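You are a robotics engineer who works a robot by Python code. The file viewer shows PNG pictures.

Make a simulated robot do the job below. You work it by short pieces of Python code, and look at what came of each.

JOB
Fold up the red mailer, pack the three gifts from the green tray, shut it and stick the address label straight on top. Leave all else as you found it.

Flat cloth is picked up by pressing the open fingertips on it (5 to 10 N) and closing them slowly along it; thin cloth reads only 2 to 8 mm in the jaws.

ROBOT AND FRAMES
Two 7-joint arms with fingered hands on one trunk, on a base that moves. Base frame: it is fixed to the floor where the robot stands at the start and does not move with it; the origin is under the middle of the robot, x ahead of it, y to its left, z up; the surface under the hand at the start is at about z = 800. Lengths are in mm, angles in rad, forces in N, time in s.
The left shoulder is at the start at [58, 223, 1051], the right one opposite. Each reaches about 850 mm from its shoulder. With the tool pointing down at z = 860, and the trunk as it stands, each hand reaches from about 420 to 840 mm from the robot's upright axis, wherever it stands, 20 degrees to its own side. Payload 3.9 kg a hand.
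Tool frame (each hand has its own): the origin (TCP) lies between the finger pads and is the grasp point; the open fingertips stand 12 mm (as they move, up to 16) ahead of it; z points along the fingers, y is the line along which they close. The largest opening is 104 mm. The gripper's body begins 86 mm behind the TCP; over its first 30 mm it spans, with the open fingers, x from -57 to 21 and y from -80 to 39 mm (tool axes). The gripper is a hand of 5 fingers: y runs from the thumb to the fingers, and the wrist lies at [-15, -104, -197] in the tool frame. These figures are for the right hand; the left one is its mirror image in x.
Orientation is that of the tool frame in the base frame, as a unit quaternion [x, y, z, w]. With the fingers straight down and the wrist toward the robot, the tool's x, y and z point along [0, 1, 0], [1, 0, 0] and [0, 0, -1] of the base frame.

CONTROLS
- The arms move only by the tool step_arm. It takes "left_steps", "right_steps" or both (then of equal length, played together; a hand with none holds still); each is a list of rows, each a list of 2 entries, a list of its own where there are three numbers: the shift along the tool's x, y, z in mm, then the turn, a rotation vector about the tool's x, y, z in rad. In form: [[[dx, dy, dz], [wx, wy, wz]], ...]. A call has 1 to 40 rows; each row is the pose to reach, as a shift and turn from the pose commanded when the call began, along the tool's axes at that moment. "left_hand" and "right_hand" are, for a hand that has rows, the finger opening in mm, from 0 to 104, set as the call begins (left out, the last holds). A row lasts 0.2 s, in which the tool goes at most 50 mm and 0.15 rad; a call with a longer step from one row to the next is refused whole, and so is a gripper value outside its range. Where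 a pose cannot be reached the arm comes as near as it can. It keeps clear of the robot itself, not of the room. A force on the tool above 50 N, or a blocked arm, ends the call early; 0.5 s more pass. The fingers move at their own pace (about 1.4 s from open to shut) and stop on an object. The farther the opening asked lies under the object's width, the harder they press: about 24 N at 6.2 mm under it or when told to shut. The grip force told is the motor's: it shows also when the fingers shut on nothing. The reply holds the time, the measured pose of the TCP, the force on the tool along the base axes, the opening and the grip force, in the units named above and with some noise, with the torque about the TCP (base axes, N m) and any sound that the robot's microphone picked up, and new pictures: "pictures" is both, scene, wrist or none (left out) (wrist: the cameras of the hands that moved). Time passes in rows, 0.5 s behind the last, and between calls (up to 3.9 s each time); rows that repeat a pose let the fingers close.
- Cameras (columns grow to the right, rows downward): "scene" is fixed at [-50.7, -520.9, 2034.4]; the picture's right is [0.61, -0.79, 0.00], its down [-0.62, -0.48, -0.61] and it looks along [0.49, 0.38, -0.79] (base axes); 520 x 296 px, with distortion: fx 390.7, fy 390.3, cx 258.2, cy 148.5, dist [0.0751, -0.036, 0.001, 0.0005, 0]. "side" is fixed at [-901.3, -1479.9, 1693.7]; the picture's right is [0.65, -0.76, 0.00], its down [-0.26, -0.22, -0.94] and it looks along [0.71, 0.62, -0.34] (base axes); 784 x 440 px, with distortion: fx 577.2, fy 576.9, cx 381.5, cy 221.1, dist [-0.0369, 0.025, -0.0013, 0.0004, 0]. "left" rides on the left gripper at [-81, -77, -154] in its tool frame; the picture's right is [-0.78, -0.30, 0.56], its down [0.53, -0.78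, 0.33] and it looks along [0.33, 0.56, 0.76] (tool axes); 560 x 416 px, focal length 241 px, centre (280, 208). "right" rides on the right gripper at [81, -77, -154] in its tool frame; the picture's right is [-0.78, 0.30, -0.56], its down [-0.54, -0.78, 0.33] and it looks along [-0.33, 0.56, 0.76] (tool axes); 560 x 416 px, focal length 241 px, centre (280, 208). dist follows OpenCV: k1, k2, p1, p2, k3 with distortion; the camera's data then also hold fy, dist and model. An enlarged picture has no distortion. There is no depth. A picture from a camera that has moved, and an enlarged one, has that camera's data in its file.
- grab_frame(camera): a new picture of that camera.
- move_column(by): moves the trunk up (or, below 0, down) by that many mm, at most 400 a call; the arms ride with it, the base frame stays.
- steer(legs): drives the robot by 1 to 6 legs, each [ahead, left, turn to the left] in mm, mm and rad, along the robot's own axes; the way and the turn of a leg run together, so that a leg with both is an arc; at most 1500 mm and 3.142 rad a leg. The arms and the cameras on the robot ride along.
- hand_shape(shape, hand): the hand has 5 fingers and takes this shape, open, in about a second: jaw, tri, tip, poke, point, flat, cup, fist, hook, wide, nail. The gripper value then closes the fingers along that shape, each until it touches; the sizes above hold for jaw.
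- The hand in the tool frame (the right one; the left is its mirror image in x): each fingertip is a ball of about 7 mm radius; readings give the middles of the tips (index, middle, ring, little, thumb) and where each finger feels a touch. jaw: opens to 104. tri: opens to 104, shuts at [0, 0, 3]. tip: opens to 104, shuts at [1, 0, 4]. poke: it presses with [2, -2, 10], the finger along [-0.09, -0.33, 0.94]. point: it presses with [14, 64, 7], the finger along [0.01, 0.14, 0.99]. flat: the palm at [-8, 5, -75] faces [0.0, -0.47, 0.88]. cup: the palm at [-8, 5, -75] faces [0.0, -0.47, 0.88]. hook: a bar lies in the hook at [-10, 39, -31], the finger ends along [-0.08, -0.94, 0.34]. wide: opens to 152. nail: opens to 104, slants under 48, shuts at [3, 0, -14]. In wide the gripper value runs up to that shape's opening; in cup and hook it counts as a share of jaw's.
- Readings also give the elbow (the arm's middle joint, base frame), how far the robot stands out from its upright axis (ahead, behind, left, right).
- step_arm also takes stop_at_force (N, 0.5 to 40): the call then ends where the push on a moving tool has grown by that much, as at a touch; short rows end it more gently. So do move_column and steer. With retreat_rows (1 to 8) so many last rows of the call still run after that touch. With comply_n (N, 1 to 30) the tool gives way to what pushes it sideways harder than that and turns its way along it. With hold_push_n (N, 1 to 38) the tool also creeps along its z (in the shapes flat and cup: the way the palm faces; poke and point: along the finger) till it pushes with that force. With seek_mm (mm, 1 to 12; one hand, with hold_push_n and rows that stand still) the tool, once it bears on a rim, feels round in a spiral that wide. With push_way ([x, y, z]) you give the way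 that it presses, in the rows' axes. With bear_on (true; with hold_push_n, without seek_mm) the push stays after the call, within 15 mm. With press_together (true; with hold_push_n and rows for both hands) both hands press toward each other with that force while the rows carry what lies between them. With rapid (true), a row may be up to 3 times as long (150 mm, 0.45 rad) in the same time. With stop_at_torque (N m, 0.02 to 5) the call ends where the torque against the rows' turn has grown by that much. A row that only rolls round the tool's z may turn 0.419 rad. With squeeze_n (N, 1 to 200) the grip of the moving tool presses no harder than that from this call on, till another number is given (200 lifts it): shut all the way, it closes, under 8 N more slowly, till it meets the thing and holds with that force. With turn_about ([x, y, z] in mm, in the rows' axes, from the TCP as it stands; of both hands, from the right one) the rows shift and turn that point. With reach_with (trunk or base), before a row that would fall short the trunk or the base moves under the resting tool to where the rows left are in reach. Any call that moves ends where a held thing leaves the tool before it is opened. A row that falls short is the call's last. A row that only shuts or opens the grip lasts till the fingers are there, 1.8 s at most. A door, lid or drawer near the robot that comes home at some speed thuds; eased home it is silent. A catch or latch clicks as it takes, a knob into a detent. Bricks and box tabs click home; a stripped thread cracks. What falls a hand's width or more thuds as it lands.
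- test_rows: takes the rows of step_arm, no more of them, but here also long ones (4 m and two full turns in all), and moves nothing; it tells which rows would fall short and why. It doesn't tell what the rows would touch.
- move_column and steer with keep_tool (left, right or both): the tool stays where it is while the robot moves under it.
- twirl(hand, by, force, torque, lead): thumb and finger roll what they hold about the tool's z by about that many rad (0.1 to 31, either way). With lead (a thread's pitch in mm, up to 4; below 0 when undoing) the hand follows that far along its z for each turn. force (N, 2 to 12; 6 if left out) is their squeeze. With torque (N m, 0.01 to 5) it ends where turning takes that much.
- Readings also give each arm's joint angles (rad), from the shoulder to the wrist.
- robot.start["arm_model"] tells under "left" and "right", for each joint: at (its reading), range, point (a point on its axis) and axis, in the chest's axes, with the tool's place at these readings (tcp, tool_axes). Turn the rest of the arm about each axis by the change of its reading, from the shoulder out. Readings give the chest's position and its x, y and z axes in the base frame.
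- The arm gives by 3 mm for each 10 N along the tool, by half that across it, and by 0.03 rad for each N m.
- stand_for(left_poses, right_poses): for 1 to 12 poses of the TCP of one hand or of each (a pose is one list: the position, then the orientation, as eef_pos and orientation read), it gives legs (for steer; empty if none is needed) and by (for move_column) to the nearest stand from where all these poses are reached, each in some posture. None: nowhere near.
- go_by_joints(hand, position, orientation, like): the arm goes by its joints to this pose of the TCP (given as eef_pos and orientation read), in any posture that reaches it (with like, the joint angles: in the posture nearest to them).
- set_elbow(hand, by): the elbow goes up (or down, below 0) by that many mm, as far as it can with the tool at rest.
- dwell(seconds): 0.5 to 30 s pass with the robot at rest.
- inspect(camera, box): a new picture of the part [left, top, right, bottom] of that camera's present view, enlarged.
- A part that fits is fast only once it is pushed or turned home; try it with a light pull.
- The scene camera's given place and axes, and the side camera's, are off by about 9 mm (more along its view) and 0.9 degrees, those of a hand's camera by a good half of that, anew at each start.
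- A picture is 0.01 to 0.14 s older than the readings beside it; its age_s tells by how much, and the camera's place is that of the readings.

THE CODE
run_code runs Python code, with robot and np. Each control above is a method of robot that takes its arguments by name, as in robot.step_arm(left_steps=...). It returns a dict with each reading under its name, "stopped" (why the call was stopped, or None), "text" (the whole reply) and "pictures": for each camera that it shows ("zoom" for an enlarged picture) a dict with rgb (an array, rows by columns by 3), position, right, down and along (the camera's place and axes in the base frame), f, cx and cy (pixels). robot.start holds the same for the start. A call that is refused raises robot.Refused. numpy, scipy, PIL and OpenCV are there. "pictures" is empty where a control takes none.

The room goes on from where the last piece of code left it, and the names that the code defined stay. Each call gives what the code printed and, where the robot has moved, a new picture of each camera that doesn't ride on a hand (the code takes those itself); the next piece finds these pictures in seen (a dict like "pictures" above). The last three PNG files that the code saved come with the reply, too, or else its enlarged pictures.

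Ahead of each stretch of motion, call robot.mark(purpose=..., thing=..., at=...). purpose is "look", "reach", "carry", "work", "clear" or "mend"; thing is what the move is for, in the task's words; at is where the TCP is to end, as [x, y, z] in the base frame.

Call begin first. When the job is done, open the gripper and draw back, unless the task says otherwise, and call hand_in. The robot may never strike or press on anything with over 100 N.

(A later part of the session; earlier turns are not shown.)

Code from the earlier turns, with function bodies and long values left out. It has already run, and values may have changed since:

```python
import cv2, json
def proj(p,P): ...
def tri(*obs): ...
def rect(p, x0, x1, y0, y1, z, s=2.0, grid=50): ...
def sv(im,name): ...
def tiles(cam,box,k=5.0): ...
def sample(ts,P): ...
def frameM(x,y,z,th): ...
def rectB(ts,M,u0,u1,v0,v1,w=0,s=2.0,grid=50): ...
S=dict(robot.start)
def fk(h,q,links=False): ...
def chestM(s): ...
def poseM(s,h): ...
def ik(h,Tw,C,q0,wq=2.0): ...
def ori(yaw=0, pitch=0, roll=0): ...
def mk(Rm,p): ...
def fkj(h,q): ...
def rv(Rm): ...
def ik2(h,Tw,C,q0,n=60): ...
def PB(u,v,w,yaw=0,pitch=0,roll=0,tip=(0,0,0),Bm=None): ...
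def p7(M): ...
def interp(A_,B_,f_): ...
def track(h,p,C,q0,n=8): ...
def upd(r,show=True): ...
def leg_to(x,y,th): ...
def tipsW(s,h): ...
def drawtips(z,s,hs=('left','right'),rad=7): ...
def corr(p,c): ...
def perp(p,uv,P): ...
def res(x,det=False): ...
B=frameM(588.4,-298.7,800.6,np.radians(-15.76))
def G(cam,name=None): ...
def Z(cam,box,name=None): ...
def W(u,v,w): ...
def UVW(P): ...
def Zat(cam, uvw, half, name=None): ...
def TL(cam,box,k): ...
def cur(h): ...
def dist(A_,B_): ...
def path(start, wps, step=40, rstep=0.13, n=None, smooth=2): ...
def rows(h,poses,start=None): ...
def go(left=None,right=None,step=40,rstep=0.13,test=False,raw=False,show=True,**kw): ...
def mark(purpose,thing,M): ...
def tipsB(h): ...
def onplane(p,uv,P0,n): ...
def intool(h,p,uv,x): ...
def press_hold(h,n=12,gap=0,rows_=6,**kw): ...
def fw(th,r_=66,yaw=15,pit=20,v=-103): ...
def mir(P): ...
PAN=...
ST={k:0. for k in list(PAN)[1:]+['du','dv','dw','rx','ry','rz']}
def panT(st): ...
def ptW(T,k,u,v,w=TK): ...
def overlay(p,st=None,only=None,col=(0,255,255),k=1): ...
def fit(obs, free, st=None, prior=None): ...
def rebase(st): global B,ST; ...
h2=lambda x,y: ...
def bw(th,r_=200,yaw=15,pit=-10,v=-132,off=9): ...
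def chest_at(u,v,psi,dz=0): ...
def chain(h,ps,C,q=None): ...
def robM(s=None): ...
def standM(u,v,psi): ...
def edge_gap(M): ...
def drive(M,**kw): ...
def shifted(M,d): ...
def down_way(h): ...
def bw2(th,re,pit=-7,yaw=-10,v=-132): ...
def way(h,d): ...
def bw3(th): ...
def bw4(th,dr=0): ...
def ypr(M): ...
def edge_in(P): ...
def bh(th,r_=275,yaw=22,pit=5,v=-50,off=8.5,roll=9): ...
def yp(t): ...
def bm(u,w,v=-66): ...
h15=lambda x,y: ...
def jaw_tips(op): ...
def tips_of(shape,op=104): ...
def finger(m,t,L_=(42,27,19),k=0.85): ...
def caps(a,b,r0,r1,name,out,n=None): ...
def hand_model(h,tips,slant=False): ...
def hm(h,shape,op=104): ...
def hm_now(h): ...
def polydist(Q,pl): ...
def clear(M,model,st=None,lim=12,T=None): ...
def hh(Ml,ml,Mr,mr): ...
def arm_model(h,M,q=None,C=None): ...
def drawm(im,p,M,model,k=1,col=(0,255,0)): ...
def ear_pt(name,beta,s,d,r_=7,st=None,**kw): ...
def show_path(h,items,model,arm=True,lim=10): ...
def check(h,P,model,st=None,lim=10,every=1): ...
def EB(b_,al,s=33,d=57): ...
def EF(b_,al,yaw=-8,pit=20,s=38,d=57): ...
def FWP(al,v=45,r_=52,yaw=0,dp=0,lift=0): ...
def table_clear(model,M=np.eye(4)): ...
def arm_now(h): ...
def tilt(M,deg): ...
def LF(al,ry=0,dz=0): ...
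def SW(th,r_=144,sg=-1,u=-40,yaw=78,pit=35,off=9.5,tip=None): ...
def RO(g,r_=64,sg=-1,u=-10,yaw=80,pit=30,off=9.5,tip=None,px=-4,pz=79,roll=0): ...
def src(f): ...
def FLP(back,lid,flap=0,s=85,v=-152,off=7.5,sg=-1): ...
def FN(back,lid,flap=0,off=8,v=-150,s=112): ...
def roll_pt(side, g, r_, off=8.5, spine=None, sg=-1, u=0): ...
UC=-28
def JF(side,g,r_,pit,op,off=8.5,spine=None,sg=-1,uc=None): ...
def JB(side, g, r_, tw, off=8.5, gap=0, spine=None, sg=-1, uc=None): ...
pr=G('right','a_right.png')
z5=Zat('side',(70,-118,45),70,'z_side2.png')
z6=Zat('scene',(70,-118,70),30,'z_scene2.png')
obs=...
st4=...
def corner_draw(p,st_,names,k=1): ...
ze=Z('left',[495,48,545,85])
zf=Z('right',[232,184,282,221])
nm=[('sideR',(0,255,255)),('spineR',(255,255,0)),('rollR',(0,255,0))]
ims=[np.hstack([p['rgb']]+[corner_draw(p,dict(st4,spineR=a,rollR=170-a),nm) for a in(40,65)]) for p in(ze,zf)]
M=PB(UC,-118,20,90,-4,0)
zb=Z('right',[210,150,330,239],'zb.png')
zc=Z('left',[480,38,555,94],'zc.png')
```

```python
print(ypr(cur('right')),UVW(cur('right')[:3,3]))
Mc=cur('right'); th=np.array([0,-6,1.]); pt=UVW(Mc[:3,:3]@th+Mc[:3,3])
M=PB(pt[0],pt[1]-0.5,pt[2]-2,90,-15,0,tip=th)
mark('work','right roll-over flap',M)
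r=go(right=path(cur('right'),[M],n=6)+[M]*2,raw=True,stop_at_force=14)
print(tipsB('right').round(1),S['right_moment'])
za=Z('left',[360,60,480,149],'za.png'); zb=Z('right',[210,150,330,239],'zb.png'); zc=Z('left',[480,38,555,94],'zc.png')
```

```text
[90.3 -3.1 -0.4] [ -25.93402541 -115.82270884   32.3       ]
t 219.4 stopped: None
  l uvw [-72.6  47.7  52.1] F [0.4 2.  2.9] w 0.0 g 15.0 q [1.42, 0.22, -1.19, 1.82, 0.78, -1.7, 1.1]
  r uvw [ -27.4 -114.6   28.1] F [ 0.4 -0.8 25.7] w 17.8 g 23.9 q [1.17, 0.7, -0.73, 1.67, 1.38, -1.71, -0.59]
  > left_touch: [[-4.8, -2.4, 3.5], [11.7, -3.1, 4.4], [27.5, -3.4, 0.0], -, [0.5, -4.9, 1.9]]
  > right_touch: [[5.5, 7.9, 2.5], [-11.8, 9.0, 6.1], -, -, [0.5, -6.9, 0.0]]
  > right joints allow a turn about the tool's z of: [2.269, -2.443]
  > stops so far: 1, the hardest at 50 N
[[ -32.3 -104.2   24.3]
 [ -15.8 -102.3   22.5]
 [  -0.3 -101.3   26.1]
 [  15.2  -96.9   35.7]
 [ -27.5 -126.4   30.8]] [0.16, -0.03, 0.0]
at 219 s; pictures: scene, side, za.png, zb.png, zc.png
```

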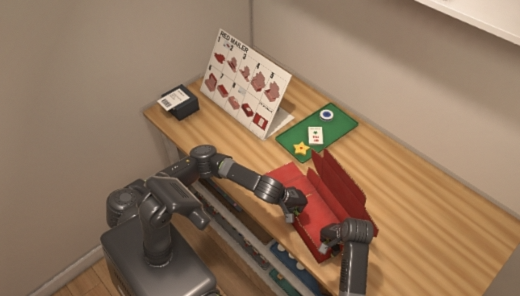

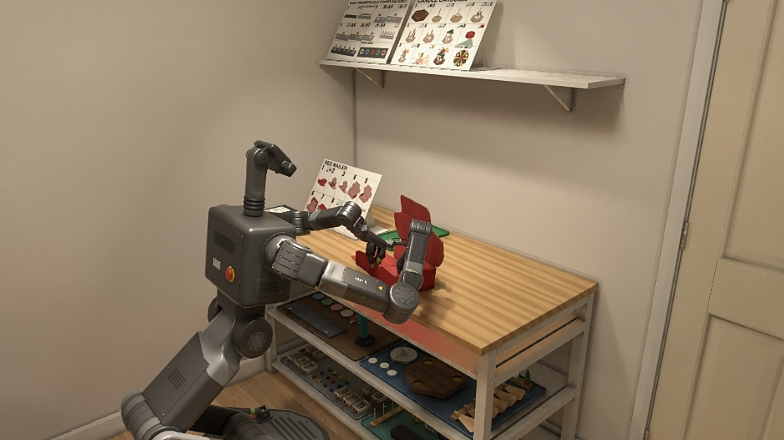

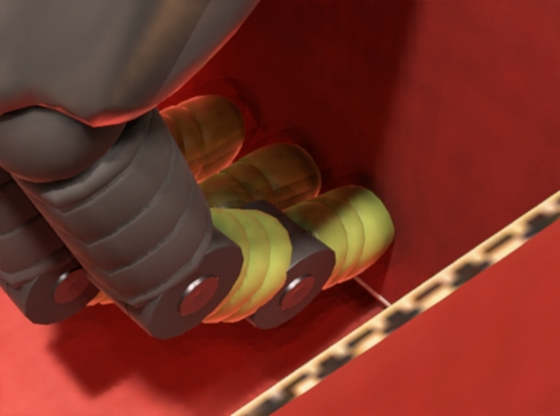

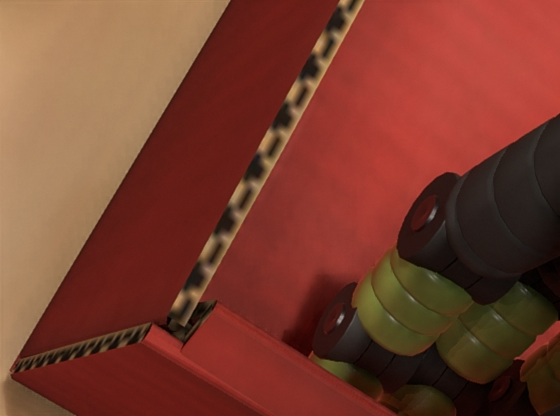

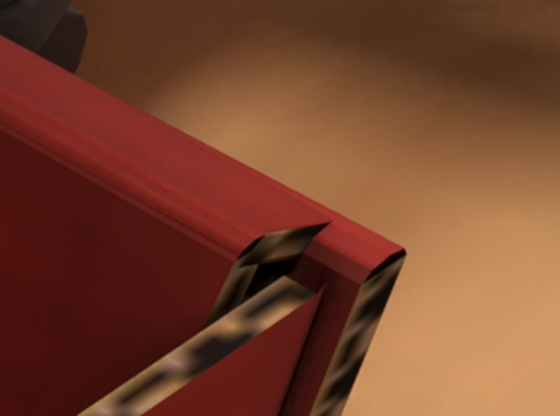

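```python
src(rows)
M=shifted(cur('right'),(0,-0.5,-11))
mark('work','right roll-over flap',M)
r=go(right=path(cur('right'),[M],n=5)+[M]*2,raw=True,stop_at_force=14)
print(tipsB('right').round(1),S['right_moment'])
za=Z('left',[360,60,480,149],'za.png'); zb=G('right','zb.png'); zc=Z('left',[480,38,555,94],'zc.png')
```

```text
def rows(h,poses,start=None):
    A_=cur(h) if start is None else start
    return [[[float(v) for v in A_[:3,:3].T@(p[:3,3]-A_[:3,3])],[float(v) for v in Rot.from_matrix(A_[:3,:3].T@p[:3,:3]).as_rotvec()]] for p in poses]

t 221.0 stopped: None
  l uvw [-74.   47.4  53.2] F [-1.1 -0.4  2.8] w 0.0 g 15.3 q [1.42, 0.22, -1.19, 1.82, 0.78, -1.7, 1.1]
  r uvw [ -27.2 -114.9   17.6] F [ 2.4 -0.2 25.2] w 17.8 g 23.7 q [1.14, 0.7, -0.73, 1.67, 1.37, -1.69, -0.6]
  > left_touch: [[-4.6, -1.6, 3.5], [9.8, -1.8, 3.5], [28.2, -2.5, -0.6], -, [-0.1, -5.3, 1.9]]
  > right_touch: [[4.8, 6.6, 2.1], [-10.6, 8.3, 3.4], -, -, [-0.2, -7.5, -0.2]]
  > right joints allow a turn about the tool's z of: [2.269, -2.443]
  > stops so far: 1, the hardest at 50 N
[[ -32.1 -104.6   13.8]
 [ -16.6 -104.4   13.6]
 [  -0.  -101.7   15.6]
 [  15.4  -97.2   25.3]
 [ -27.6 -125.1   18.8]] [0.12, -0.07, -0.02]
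at 221 s; pictures: scene, side, za.png, zb.png, zc.png
```

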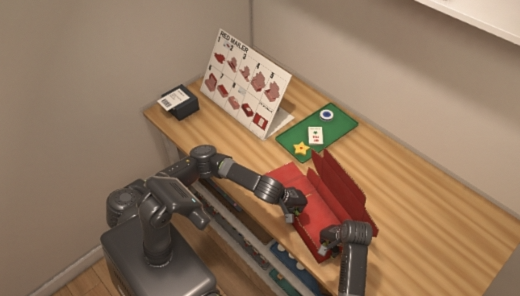

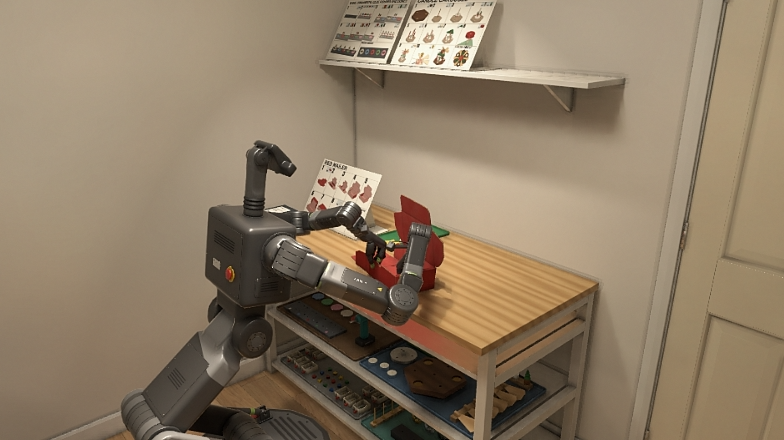

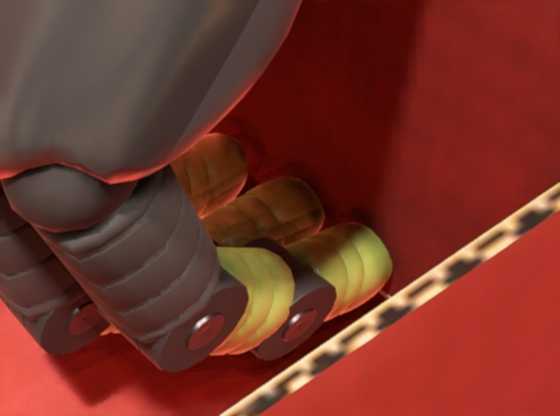

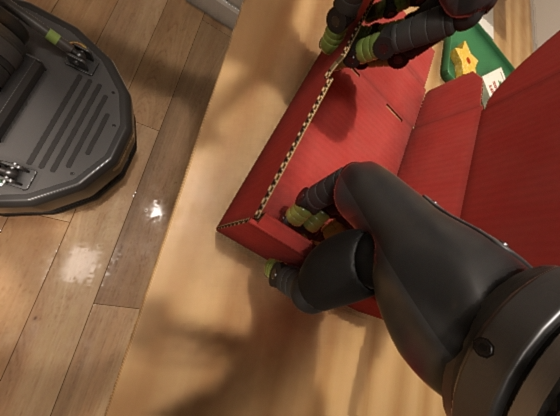

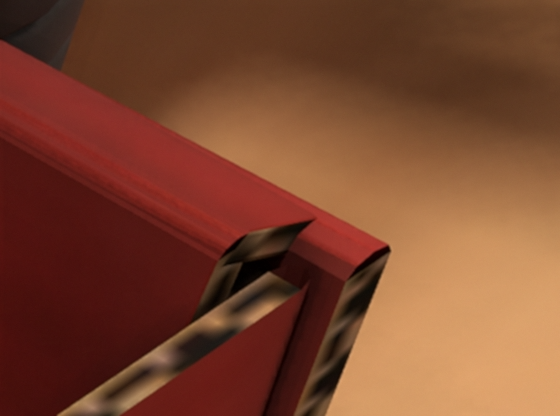

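```python
Mc=cur('right'); fp=np.array([-10,10,4.]); pt=UVW(Mc[:3,:3]@fp+Mc[:3,3]); print(pt,ypr(Mc))
def LP(pit,roll,dz=0): return PB(pt[0],pt[1],pt[2]+dz,90,pit,roll,tip=fp)
mn=hm_now('right'); s5=dict(st4,spineR=60,rollR=119)
for a in[(-15,0,0),(0,0,0.5),(4,6,1),(4,14,2),(4,22,3)]: print(a,clear(LP(*a),mn,s5,lim=12),UVW(LP(*a)[:3,3]).round(0))
go(right=[LP(4,6,1),LP(4,22,3)],test=True);
```

```text
[ -17.16320949 -106.34366449   11.12638745] [ 89.8 -15.    0.1]
(-15, 0, 0) {'base': (3, 'middle2'), 'earFR': (-2, 'thumb1'), 'earBR': (7, 'ring3'), 'sideR': (-7, 'thumb1'), 'spineR': (-8, 'thumb1'), 'rollR': (-5, 'thumb1'), 'table': (6, 'middle2')} [ -27. -115.   18.]
(0, 0, 0.5) {'base': (5, 'middle3'), 'earFR': (2, 'thumb3'), 'earBR': (5, 'ring3'), 'sideR': (-1, 'thumb3'), 'spineR': (2, 'palm'), 'rollR': (-1, 'index3'), 'table': (6, 'thumb3')} [ -27. -116.   16.]
(4, 6, 1) {'base': (5, 'middle3'), 'earFR': (2, 'index3'), 'earBR': (5, 'ring3'), 'sideR': (-1, 'thumb3'), 'spineR': (-1, 'palm'), 'rollR': (-2, 'index3'), 'table': (6, 'thumb3')} [ -27. -117.   16.]
(4, 14, 2) {'base': (5, 'ring3'), 'earFR': (2, 'index3'), 'earBR': (0, 'palm'), 'sideR': (-1, 'thumb3'), 'spineR': (-4, 'palm'), 'rollR': (-4, 'palm'), 'table': (8, 'ring3')} [ -26. -117.   19.]
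(4, 22, 3) {'base': (3, 'ring3'), 'earFR': (2, 'index3'), 'earBR': (-5, 'palm'), 'sideR': (-5, 'palm'), 'spineR': (-10, 'palm'), 'rollR': (-9, 'palm'), 'flapR': (4, 'flange'), 'table': (6, 'ring3')} [ -25. -117.   21.]
test: every row is in reach
right fingertips at the last pose, as now bent (base frame): [[511.0, -364.0, 808.0], [525.0, -369.0, 802.0], [540.0, -373.0, 798.0], [557.0, -380.0, 802.0], [506.0, -385.0, 805.0]]
at 221 s; pictures: scene, side
```

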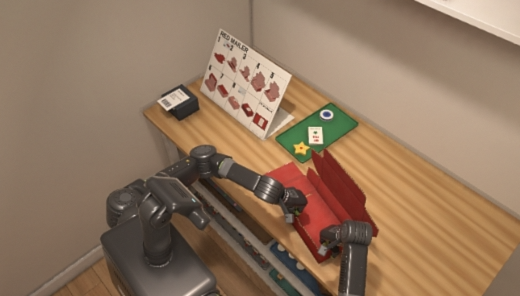

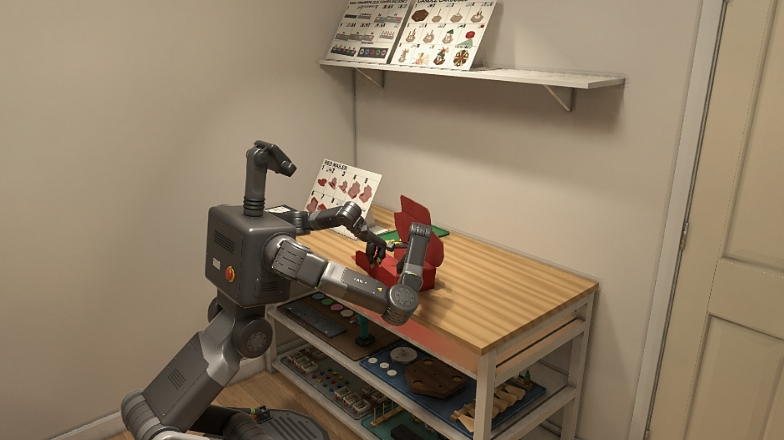

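```python
M=LP(4,14,2)
mark('work','right roll-over flap',M)
r=go(right=path(cur('right'),[LP(-3,3,0.5),M],n=8)+[M]*2,raw=True,stop_at_force=16)
print(tipsB('right').round(1),B[:3,:3].T@np.array(S['right_moment']),ypr(cur('right')))
za=Z('left',[330,20,490,139],'za.png'); zb=G('right','zb.png'); zc=Z('left',[480,38,555,94],'zc.png')
```

```text
t 223.3 stopped: None
  l uvw [-73.9  47.3  53.2] F [-0.6  0.8  3. ] w 0.0 g 14.9 q [1.42, 0.22, -1.19, 1.82, 0.78, -1.7, 1.1]
  r uvw [ -26.6 -118.3   14.9] F [-1.6 -1.2 20.7] w 17.3 g 24.2 q [1.04, 0.71, -0.58, 1.46, 1.66, -1.64, -0.74]
  > left_touch: [[-4.6, -0.8, 4.1], [9.3, -2.4, 2.8], [28.3, -2.2, -0.1], -, [-0.6, -5.1, 1.1]]
  > right_touch: [[4.9, 9.2, 2.7], [-10.7, 8.6, 1.9], [-29.0, 11.1, 2.5], -, [0.4, -3.6, -0.2]]
  > right joints allow a turn about the tool's z of: [4.014, -1.92]
  > stops so far: 1, the hardest at 50 N
[[-3.180e+01 -1.044e+02  1.360e+01]
 [-1.600e+01 -1.041e+02  1.190e+01]
 [ 1.000e-01 -1.026e+02  1.060e+01]
 [ 1.760e+01 -1.035e+02  1.770e+01]
 [-2.800e+01 -1.256e+02  1.470e+01]] [-0.04230708 -0.51711712  0.19      ] [90.4  3.5 13.3]
at 223 s; pictures: scene, side, za.png, zb.png, zc.png
```

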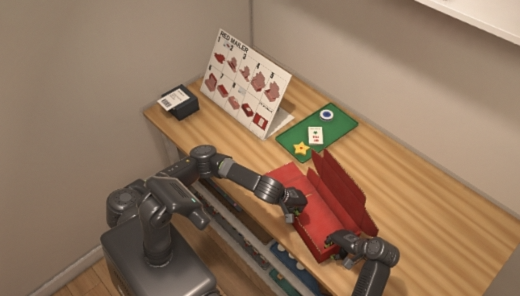

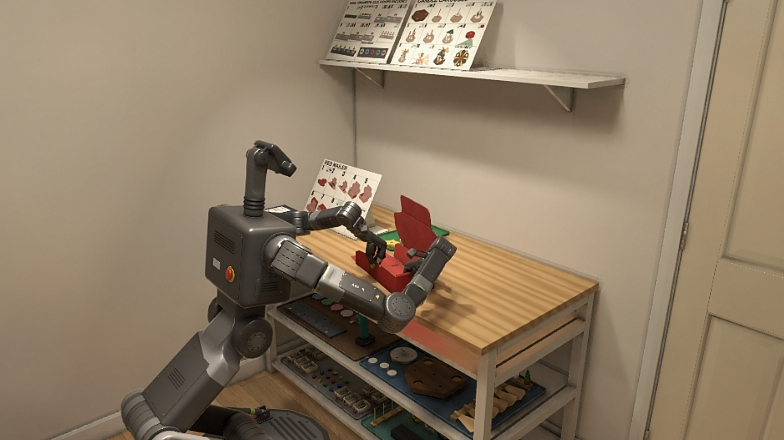

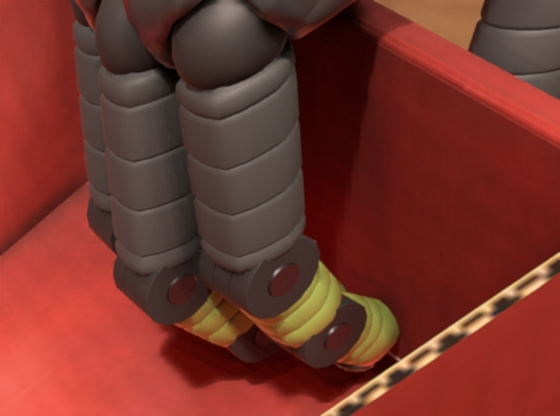

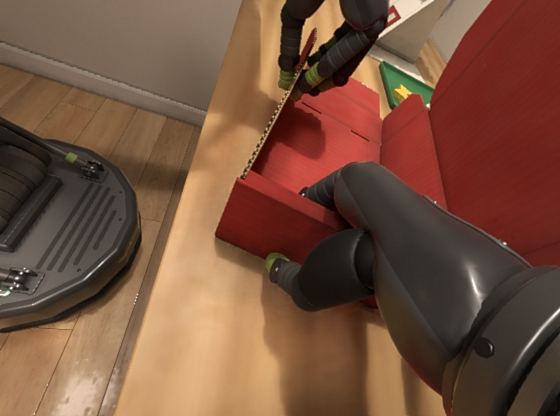

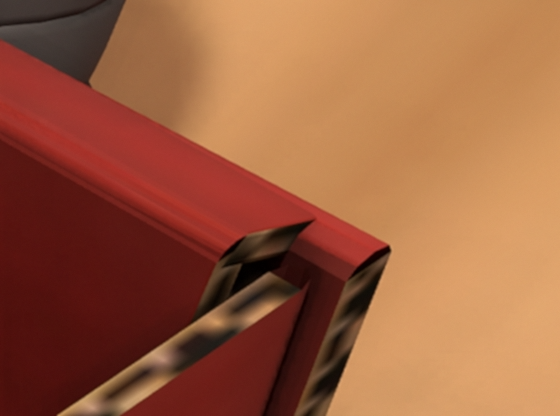

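```python
za=Z('left',[370,0,490,89],'za.png'); zb=Z('right',[290,170,400,252],'zb.png'); z5=Zat('side',(0,-118,80),70,'z_side2.png')
```

```text
at 223 s; pictures: za.png, zb.png, z_side2.png
```

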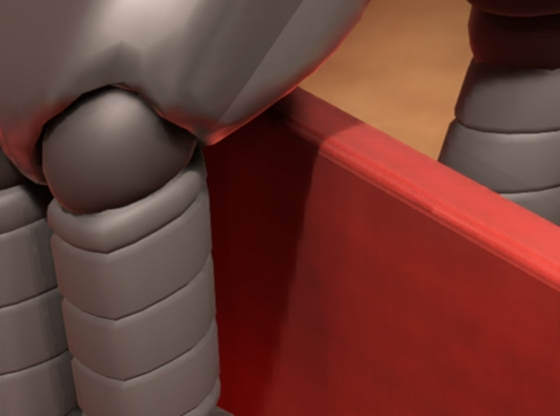

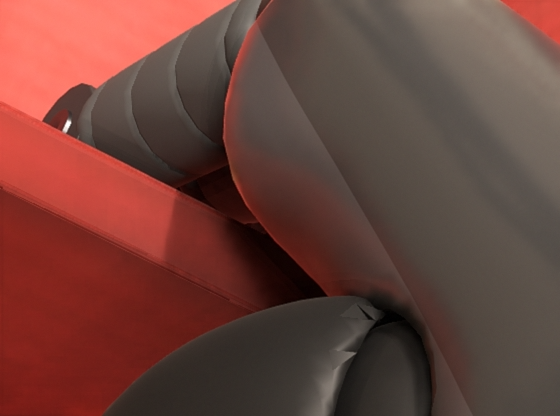

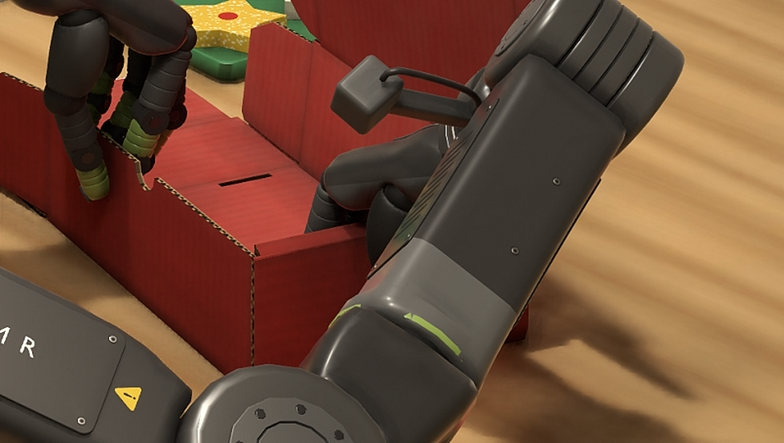

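```python
Mc=cur('right'); fp=np.array([-27,11,0.]); pt=UVW(Mc[:3,:3]@fp+Mc[:3,3]); print(pt)
M=LP(9,20,0); print(clear(M,hm_now('right'),s5,lim=12))
mark('work','right roll-over flap',M)
r=go(right=path(cur('right'),[M],n=6)+[M]*2,raw=True,stop_at_force=20)
print(tipsB('right').round(1),B[:3,:3].T@np.array(S['right_moment']),ypr(cur('right')))
za=Z('left',[330,20,490,139],'za.png'); zb=G('right','zb.png'); zc=Z('left',[480,38,555,94],'zc.png')
```

```text
[  -0.28098131 -107.12856788    9.31680318]
{'base': (1, 'ring3'), 'earFR': (0, 'thumb3'), 'earBR': (-10, 'palm'), 'sideR': (-10, 'palm'), 'spineR': (-13, 'palm'), 'rollR': (-13, 'palm'), 'table': (4, 'ring3')}
t 225.1 stopped: None
  l uvw [-72.5  48.9  54.3] F [ 2.9 -2.2  5.1] w 0.0 g 14.9 q [1.42, 0.22, -1.19, 1.81, 0.78, -1.7, 1.1]
  r uvw [ -27.4 -116.1   18.9] F [-6.7  4.6 22.6] w 15.3 g 24.6 q [1.04, 0.71, -0.57, 1.4, 1.74, -1.64, -0.77]
  > left_touch: [[-4.2, -1.0, 5.5], [11.4, -0.2, 5.0], [27.7, -2.4, 0.1], [41.9, -2.9, -11.8], [1.5, -4.0, 1.8]]
  > right_touch: [[4.8, 8.0, 2.1], [-10.8, 7.9, 2.1], [-26.2, 7.3, -1.3], -, [0.0, -5.3, 1.9]]
  > right joints allow a turn about the tool's z of: [4.014, -0.873]
  > stops so far: 1, the hardest at 50 N
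[[ -33.5 -103.1   19.5]
 [ -17.5 -101.8   14.5]
 [  -1.2 -101.8   12.5]
 [  17.4 -101.5   20.3]
 [ -27.6 -126.    16.5]] [-0.96058016 -2.4566208   0.99      ] [91.5  7.7 16.3]
at 225 s; pictures: scene, side, za.png, zb.png, zc.png
```

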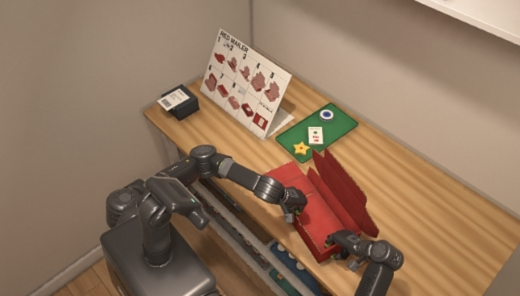

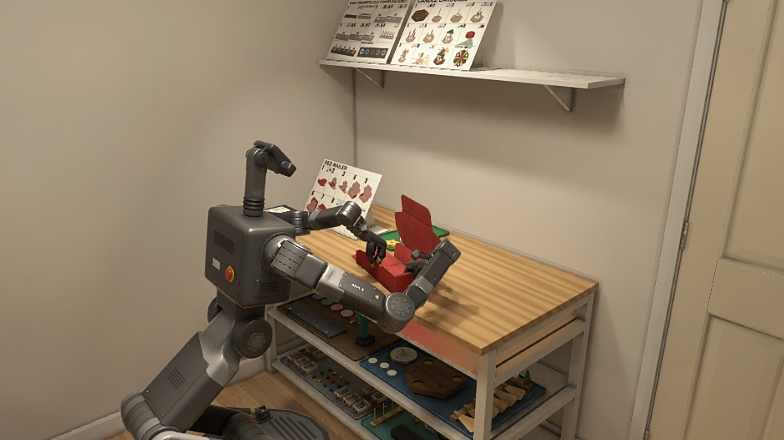

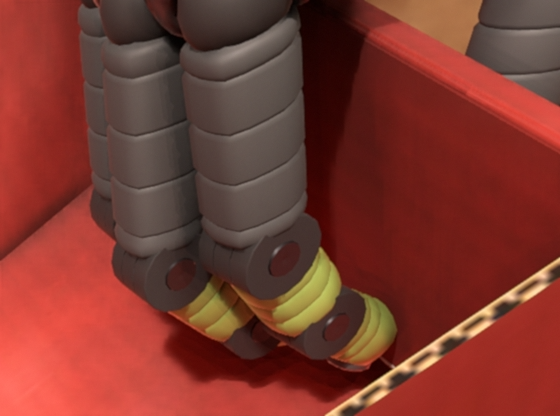

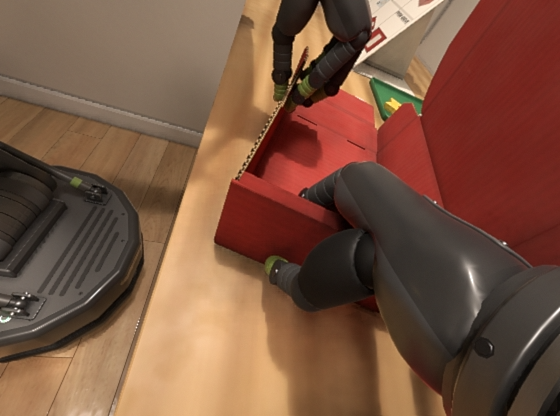

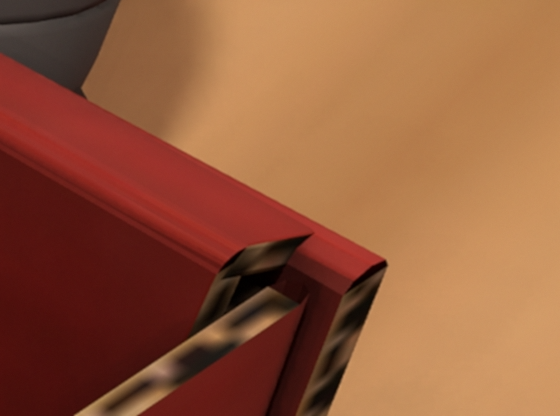

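```python
Mc=cur('right'); pt=UVW(Mc[:3,:3]@fp+Mc[:3,3]); y_=ypr(Mc); print(pt,y_)
M=PB(pt[0]-2,pt[1],pt[2]-4,y_[0],y_[1]-3.5,y_[2],tip=fp)
mark('work','right roll-over flap',M)
r=go(right=[interp(Mc,M,t) for t in(0.1,0.25,0.45,0.7,0.9,1,1,1)],raw=True,stop_at_force=17,squeeze_n=6)
print(tipsB('right').round(1),B[:3,:3].T@np.array(S['right_moment']),ypr(cur('right')))
za=Z('left',[330,20,490,139],'za.png'); zb=G('right','zb.png'); zc=Z('left',[480,38,555,94],'zc.png')
```

```text
[  -1.39327569 -104.56257739   12.72274833] [91.5  7.7 16.3]
t 227.0 stopped: None
  l uvw [-74.3  48.4  51.8] F [ 0.7 -0.6  2.3] w 0.0 g 15.4 q [1.42, 0.22, -1.19, 1.82, 0.78, -1.7, 1.1]
  r uvw [ -27.2 -114.7   17.1] F [-3.1  3.5 26. ] w 17.3 g 6.8 q [1.06, 0.7, -0.59, 1.4, 1.72, -1.65, -0.74]
  > left_touch: [[-5.6, -0.8, 5.2], [11.1, -1.9, 3.8], [28.4, -2.0, -0.6], [43.1, -3.1, -12.5], [1.0, -4.3, 2.6]]
  > right_touch: [[5.0, 8.2, 3.1], -, [-30.5, 12.7, 6.9], [-43.1, 8.6, -12.1], [0.3, -6.0, 2.7]]
  > right joints allow a turn about the tool's z of: [4.014, -0.873]
  > stops so far: 1, the hardest at 50 N
[[ -33.2 -101.7   17.3]
 [ -16.2  -99.5   12.1]
 [  -0.9 -100.8    9.9]
 [  18.  -101.2   17.7]
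 [ -27.9 -126.9   13.5]] [-0.24740407 -1.96035487  0.39      ] [90.5  5.6 16.9]
at 227 s; pictures: scene, side, za.png, zb.png, zc.png
```

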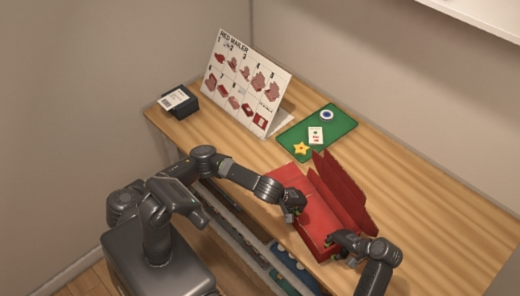

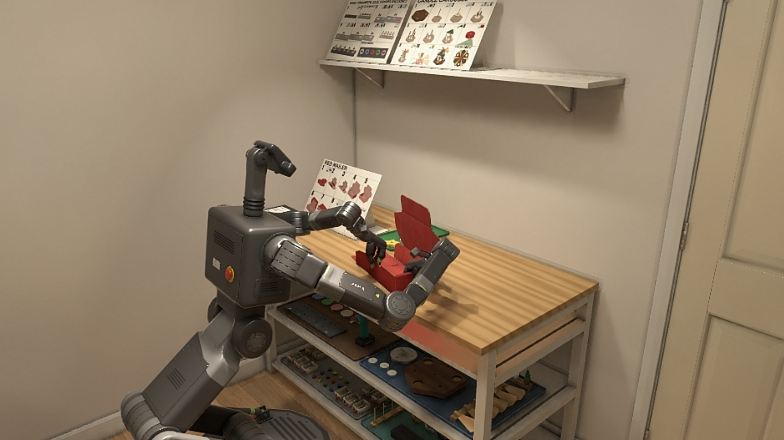

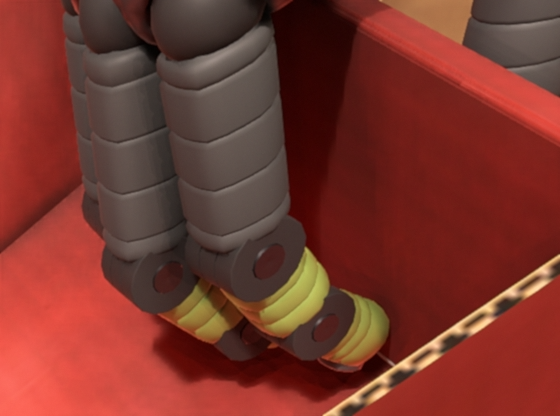

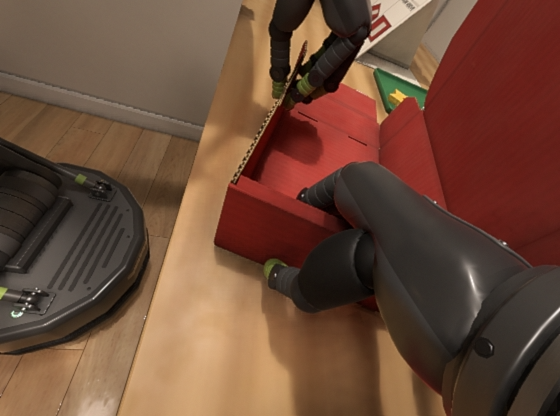

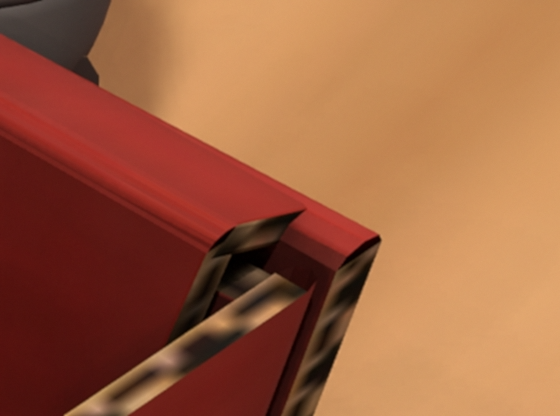

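```python
zr=Z('right',[330,70,470,174],'zr.png'); z5=Zat('side',(40,60,50),70,'z_side2.png'); z6=Zat('scene',(70,90,40),40,'z_scene2.png')
```

```text
at 227 s; pictures: zr.png, z_side2.png, z_scene2.png
```

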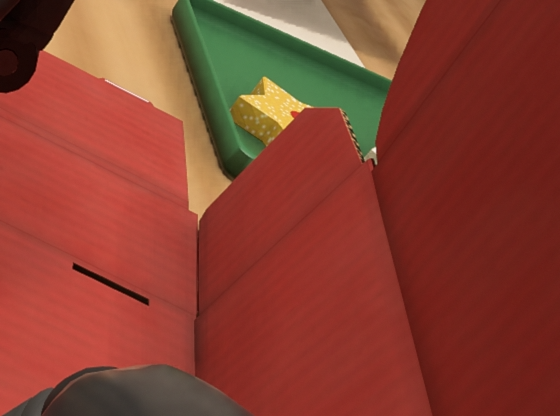

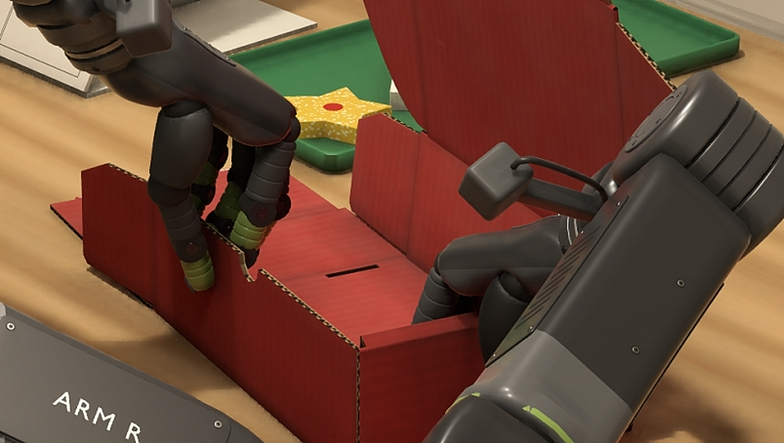

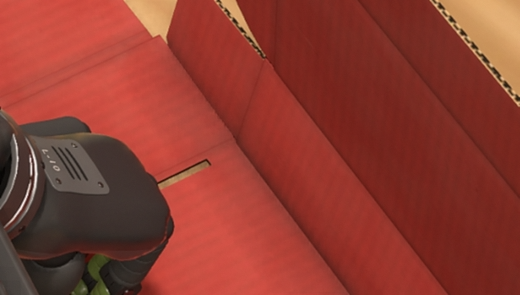

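```python
def sub(p,obs_,free,st_):
    return fit([(p,)+o for o in obs_],free,st_)
s0=dict(st4,spineR=60,rollR=116)
a=sub(zr,[((196,319),'base',(74.8,117.5,3)),((369,160),'back',(151.5,117.5,3)),((73,266),'base',(25,114.3,3)),((149,301),'base',(56,114.3,3)),((197,212),'sideL',(77.8,196.4,3))],['du','dv','back'],s0)
b=sub(z6,[((235,139),'base',(74.8,117.5,3)),((264,59),'back',(151.5,117.5,3)),((210,161),'base',(56,114.3,3)),((160,35),'sideL',(77.8,196.4,3))],['du','dv','back'],s0)
c=sub(z5,[((351,208),'earBL',(79.3,188,3)),((360,119),'earBL',(133.7,189.9,3)),((378,265),'base',(56,114.3,3)),((326,276),'base',(25,114.3,3)),((418,134),'back',(151.5,117.5,3))],['du','dv','back','earBL'],s0)
```

```text
{'du': 0.0, 'dv': 5.5, 'back': 82.3} res [-1.3 -0.5 -0.4  0.5  0.8 -0.6 -0.1 -0.1  0.7  1.1]
{'du': -0.1, 'dv': 2.2, 'back': 84.1} res [ 0.1  1.7 -0.1 -0.2 -0.6 -0.2  0.6 -1.3]
{'du': -1.1, 'dv': 1.3, 'back': 84.2, 'earBL': -2.0} res [ 0.4  1.  -0.3 -0.2 -0.6  0.4  0.4 -0.2  0.1 -1. ]
at 227 s; pictures: none, as the robot has not moved
```

```python
Mc=cur('right'); pt=UVW(Mc[:3,:3]@fp+Mc[:3,3]); y_=ypr(Mc); print(pt,y_)
M=PB(pt[0]-3,pt[1]+1,pt[2]-5,y_[0],y_[1]-1,y_[2]+4,tip=fp)
mark('work','right roll-over flap',M)
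r=go(right=[interp(Mc,M,t) for t in(0,0.1,0.3,0.55,0.8,1,1,1,1)],raw=True,stop_at_force=17,squeeze_n=200,right_hand=36)
print(tipsB('right').round(1),B[:3,:3].T@np.array(S['right_moment']),ypr(cur('right')))
za=Z('left',[330,20,490,139],'za.png'); zb=G('right','zb.png'); zc=Z('left',[480,38,555,94],'zc.png')
```

```text
[  -1.1131823  -103.5482518    10.25833288] [90.5  5.6 16.9]
t 230.4 stopped: None
  l uvw [-74.8  48.3  51.9] F [ 0.4 -0.9  2. ] w 0.0 g 15.5 q [1.42, 0.22, -1.19, 1.82, 0.78, -1.7, 1.1]
  r uvw [ -29.  -112.7   17.7] F [-1.9  5.2 33.2] w 36.0 g 0.1 q [1.08, 0.68, -0.6, 1.35, 1.74, -1.69, -0.73]
  > left_touch: [[-6.4, -1.1, 5.3], [11.9, -0.9, 4.7], [27.3, -1.8, 1.1], [41.9, -4.1, -11.6], [1.0, -3.6, 1.6]]
  > right_touch: [-, -, [-31.7, 25.0, 7.8], -, -]
  > right joints allow a turn about the tool's z of: [3.665, -0.873]
  > stops so far: 1, the hardest at 50 N
[[ -35.4  -87.6   18.4]
 [ -19.6  -87.1   12.1]
 [  -2.6  -86.1   10.4]
 [  16.5  -85.3   15.5]
 [ -30.4 -138.3   12.5]] [ 0.13453933 -2.22249841  0.21      ] [90.7  5.4 20.2]
at 230 s; pictures: scene, side, za.png, zb.png, zc.png
```

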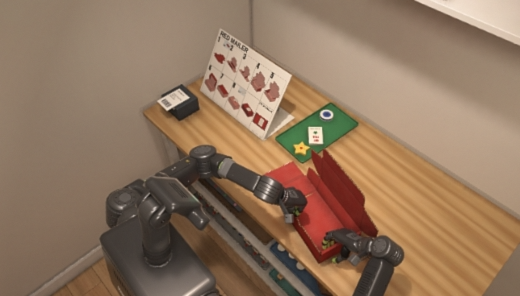

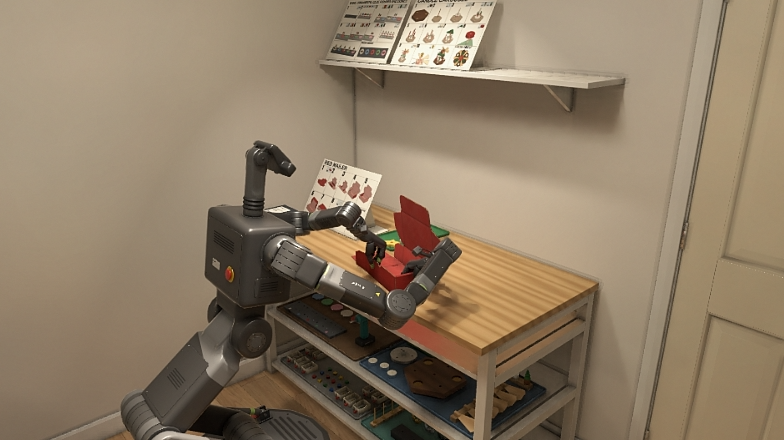

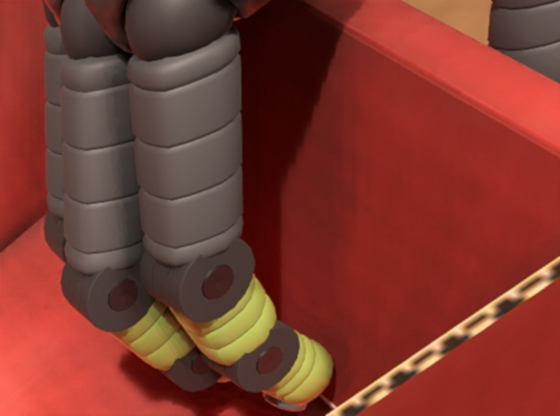

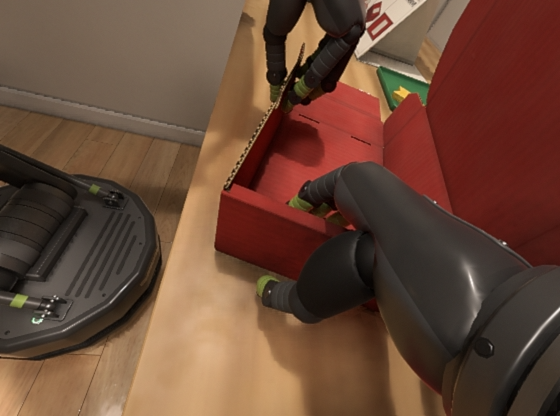

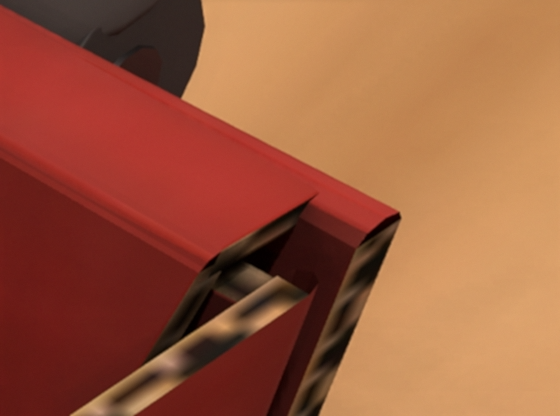

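```python
Mc=cur('right'); mp=np.array([-10,0,-30.]); pm=UVW(Mc[:3,:3]@mp+Mc[:3,3]); y_=ypr(Mc)
M=PB(pm[0],pm[1],pm[2]+1,y_[0],y_[1]-3,y_[2],tip=mp)
mark('work','right roll-over flap',M)
r=go(right=[interp(Mc,M,t) for t in(0.5,1,1,1,1,1)],raw=True,right_hand=0)
print(tipsB('right').round(1),B[:3,:3].T@np.array(S['right_moment']),ypr(cur('right')))
za=Z('left',[330,20,490,139],'za.png'); zb=G('right','zb.png'); zc=Z('left',[480,38,555,94],'zc.png')
```

```text
t 232.1 stopped: None
  l uvw [-74.4  48.4  51.8] F [-0.9 -0.9  2. ] w 0.0 g 15.1 q [1.42, 0.22, -1.19, 1.82, 0.78, -1.7, 1.1]
  r uvw [ -27.9 -115.8   18.2] F [ 0.1  4.3 29.7] w 21.4 g 24.5 q [1.11, 0.67, -0.63, 1.33, 1.72, -1.72, -0.72]
  > left_touch: [[-5.4, -1.3, 5.7], [11.2, -2.3, 4.2], [27.5, -1.9, 0.3], [43.0, -4.1, -11.4], [1.5, -4.2, 2.5]]
  > right_touch: [[5.4, 13.0, 4.1], [-11.1, 14.2, 3.1], [-29.8, 27.8, 6.4], [-42.4, 12.6, -13.0], [0.1, -7.2, 2.6]]
  > right joints allow a turn about the tool's z of: [3.665, -0.698]
  > stops so far: 1, the hardest at 50 N
[[ -34.8  -98.6   18.7]
 [ -18.5  -96.2   13.7]
 [  -2.5  -87.5   10.9]
 [  16.7  -96.6   13.9]
 [ -28.6 -128.    15.3]] [ 0.11437112 -1.84027695  0.42      ] [90.8  2.5 21. ]
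at 232 s; pictures: scene, side, za.png, zb.png, zc.png
```

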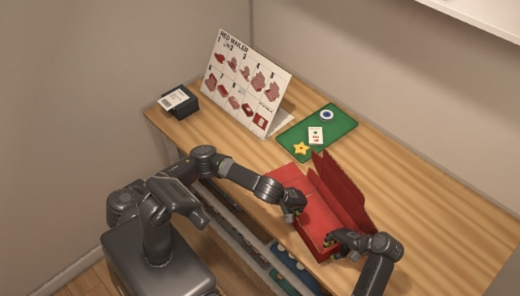

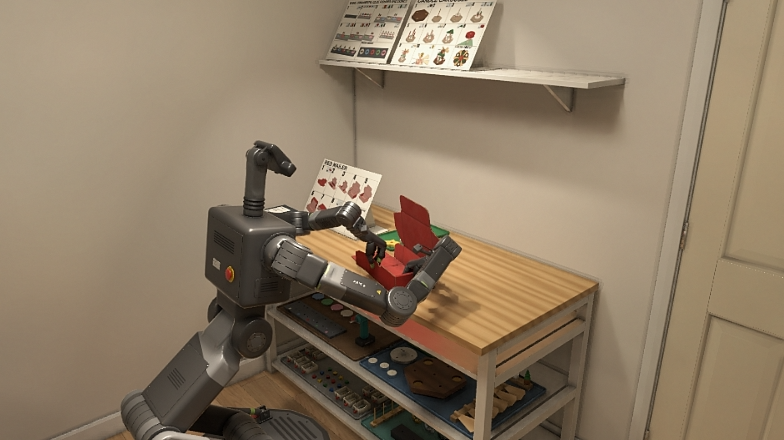

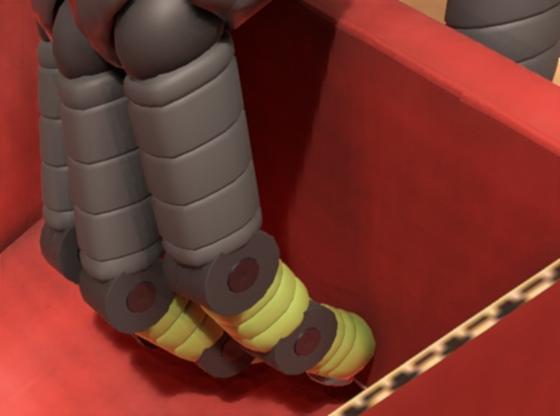

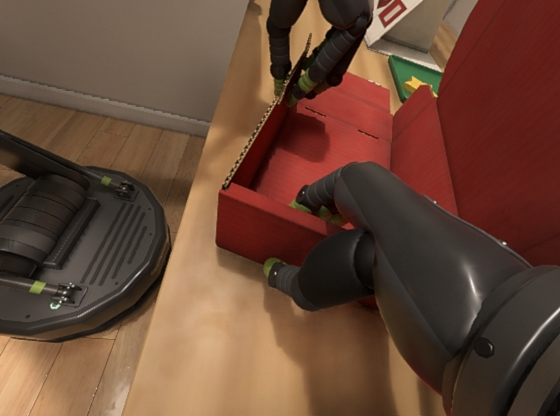

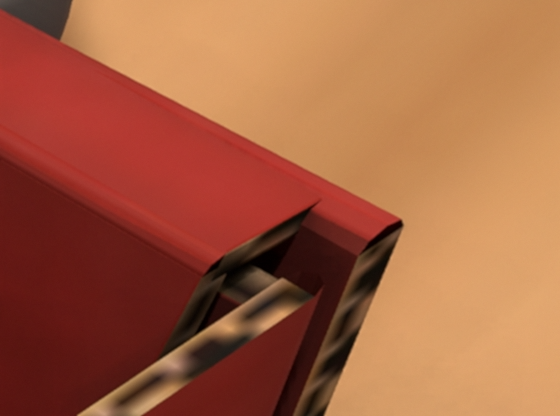

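```python
Mc=cur('right'); pm=UVW(Mc[:3,:3]@mp+Mc[:3,3]); y_=ypr(Mc)
M=PB(pm[0],pm[1]+0.5,pm[2]+8,y_[0],y_[1],y_[2]-1.5,tip=mp)
mark('work','right roll-over flap',M)
r=go(right=[interp(Mc,M,t) for t in(0.25,0.5,0.75,1,1,1)],raw=True)
print(tipsB('right').round(1),B[:3,:3].T@np.array(S['right_moment']),ypr(cur('right')))
za=Z('left',[330,20,490,139],'za.png'); zb=G('right','zb.png'); zc=Z('left',[480,38,555,94],'zc.png')
```

```text
t 233.7 stopped: None
  l uvw [-73.8  48.4  51.7] F [-2.3  0.3  3.7] w 0.0 g 15.1 q [1.42, 0.22, -1.19, 1.82, 0.78, -1.7, 1.1]
  r uvw [ -28.5 -115.3   19.6] F [ 1.3  1.3 18.5] w 16.1 g 23.7 q [1.12, 0.67, -0.63, 1.34, 1.71, -1.73, -0.71]
  > left_touch: [[-5.8, -1.0, 5.8], [10.2, -2.6, 4.1], [27.9, -1.4, 0.3], [42.8, -4.3, -12.4], [0.5, -4.3, 2.3]]
  > right_touch: [[4.3, 9.2, 3.4], [-11.2, 9.9, 3.3], [-30.0, 27.9, 6.7], -, [-0.4, -5.2, 2.4]]
  > right joints allow a turn about the tool's z of: [3.665, -0.873]
  > stops so far: 1, the hardest at 50 N
[[ -34.3 -100.8   18.1]
 [ -18.3 -100.    15. ]
 [  -3.3  -85.9   11.4]
 [  16.7  -97.8   17.9]
 [ -29.5 -125.7   17.8]] [ 0.08397978 -1.40810063  0.43      ] [90.7  1.9 20.6]
at 234 s; pictures: scene, side, za.png, zb.png, zc.png
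```

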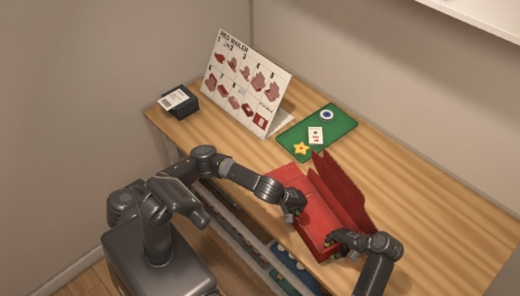

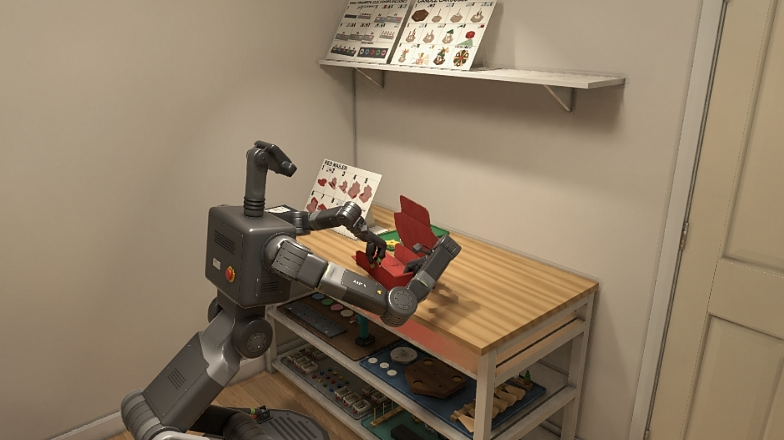

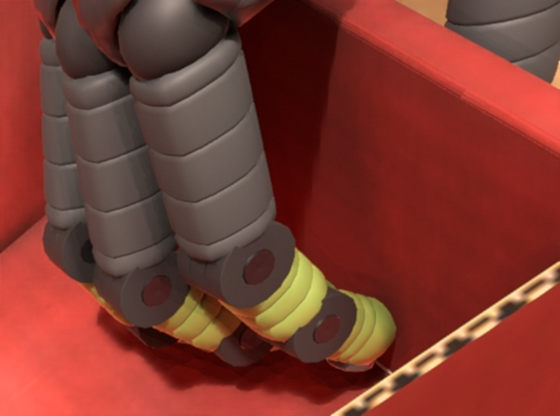

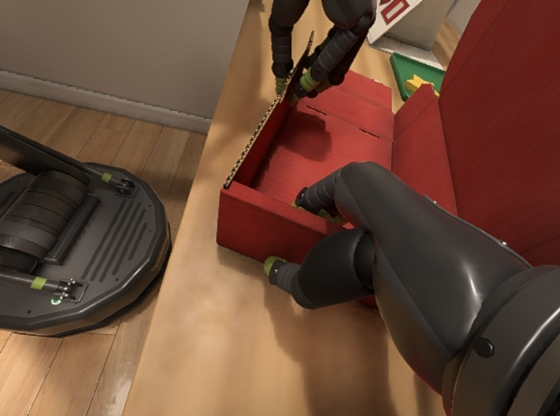

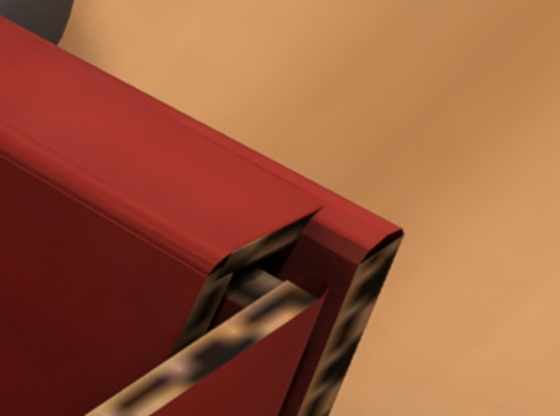

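```python
Mc=cur('right'); pm=UVW(Mc[:3,:3]@mp+Mc[:3,3]); y_=ypr(Mc)
M=PB(pm[0],pm[1],pm[2]+7,y_[0],y_[1],y_[2]-2.5,tip=mp)
mark('work','right roll-over flap',M)
r=go(right=[interp(Mc,M,t) for t in(0.25,0.5,0.75,1,1,1)],raw=True)
print(tipsB('right').round(1),B[:3,:3].T@np.array(S['right_moment']),ypr(cur('right')))
za=Z('left',[330,20,490,139],'za.png'); zb=G('right','zb.png'); zc=Z('left',[480,38,555,94],'zc.png')
```

```text
t 235.2 stopped: None
  l uvw [-72.5  47.6  53.4] F [-0.1  1.5  2.4] w 0.0 g 15.3 q [1.42, 0.22, -1.19, 1.82, 0.78, -1.7, 1.1]
  r uvw [ -28.6 -117.6   18.4] F [0.6 1.1 7.7] w 12.6 g 24.5 q [1.11, 0.68, -0.63, 1.36, 1.7, -1.73, -0.7]
  > left_touch: [[-5.7, -0.5, 4.9], [12.1, -2.8, 4.1], [28.2, -2.3, 0.0], [43.8, -2.6, -11.8], [1.1, -4.4, 1.9]]
  > right_touch: [[5.8, 5.7, 2.2], [-11.5, 5.9, 1.3], [-31.3, 29.0, 6.9], -, [0.4, -3.3, 2.2]]
  > right joints allow a turn about the tool's z of: [3.84, -0.873]
  > stops so far: 1, the hardest at 50 N
[[ -34.2 -106.4   18.1]
 [ -18.7 -105.9   13.8]
 [  -3.3  -87.3   11.2]
 [  16.5  -99.9   16.9]
 [ -29.5 -125.7   16.1]] [-0.08102917 -0.63113729  0.48      ] [90.7  1.1 20.1]
at 235 s; pictures: scene, side, za.png, zb.png, zc.png
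```

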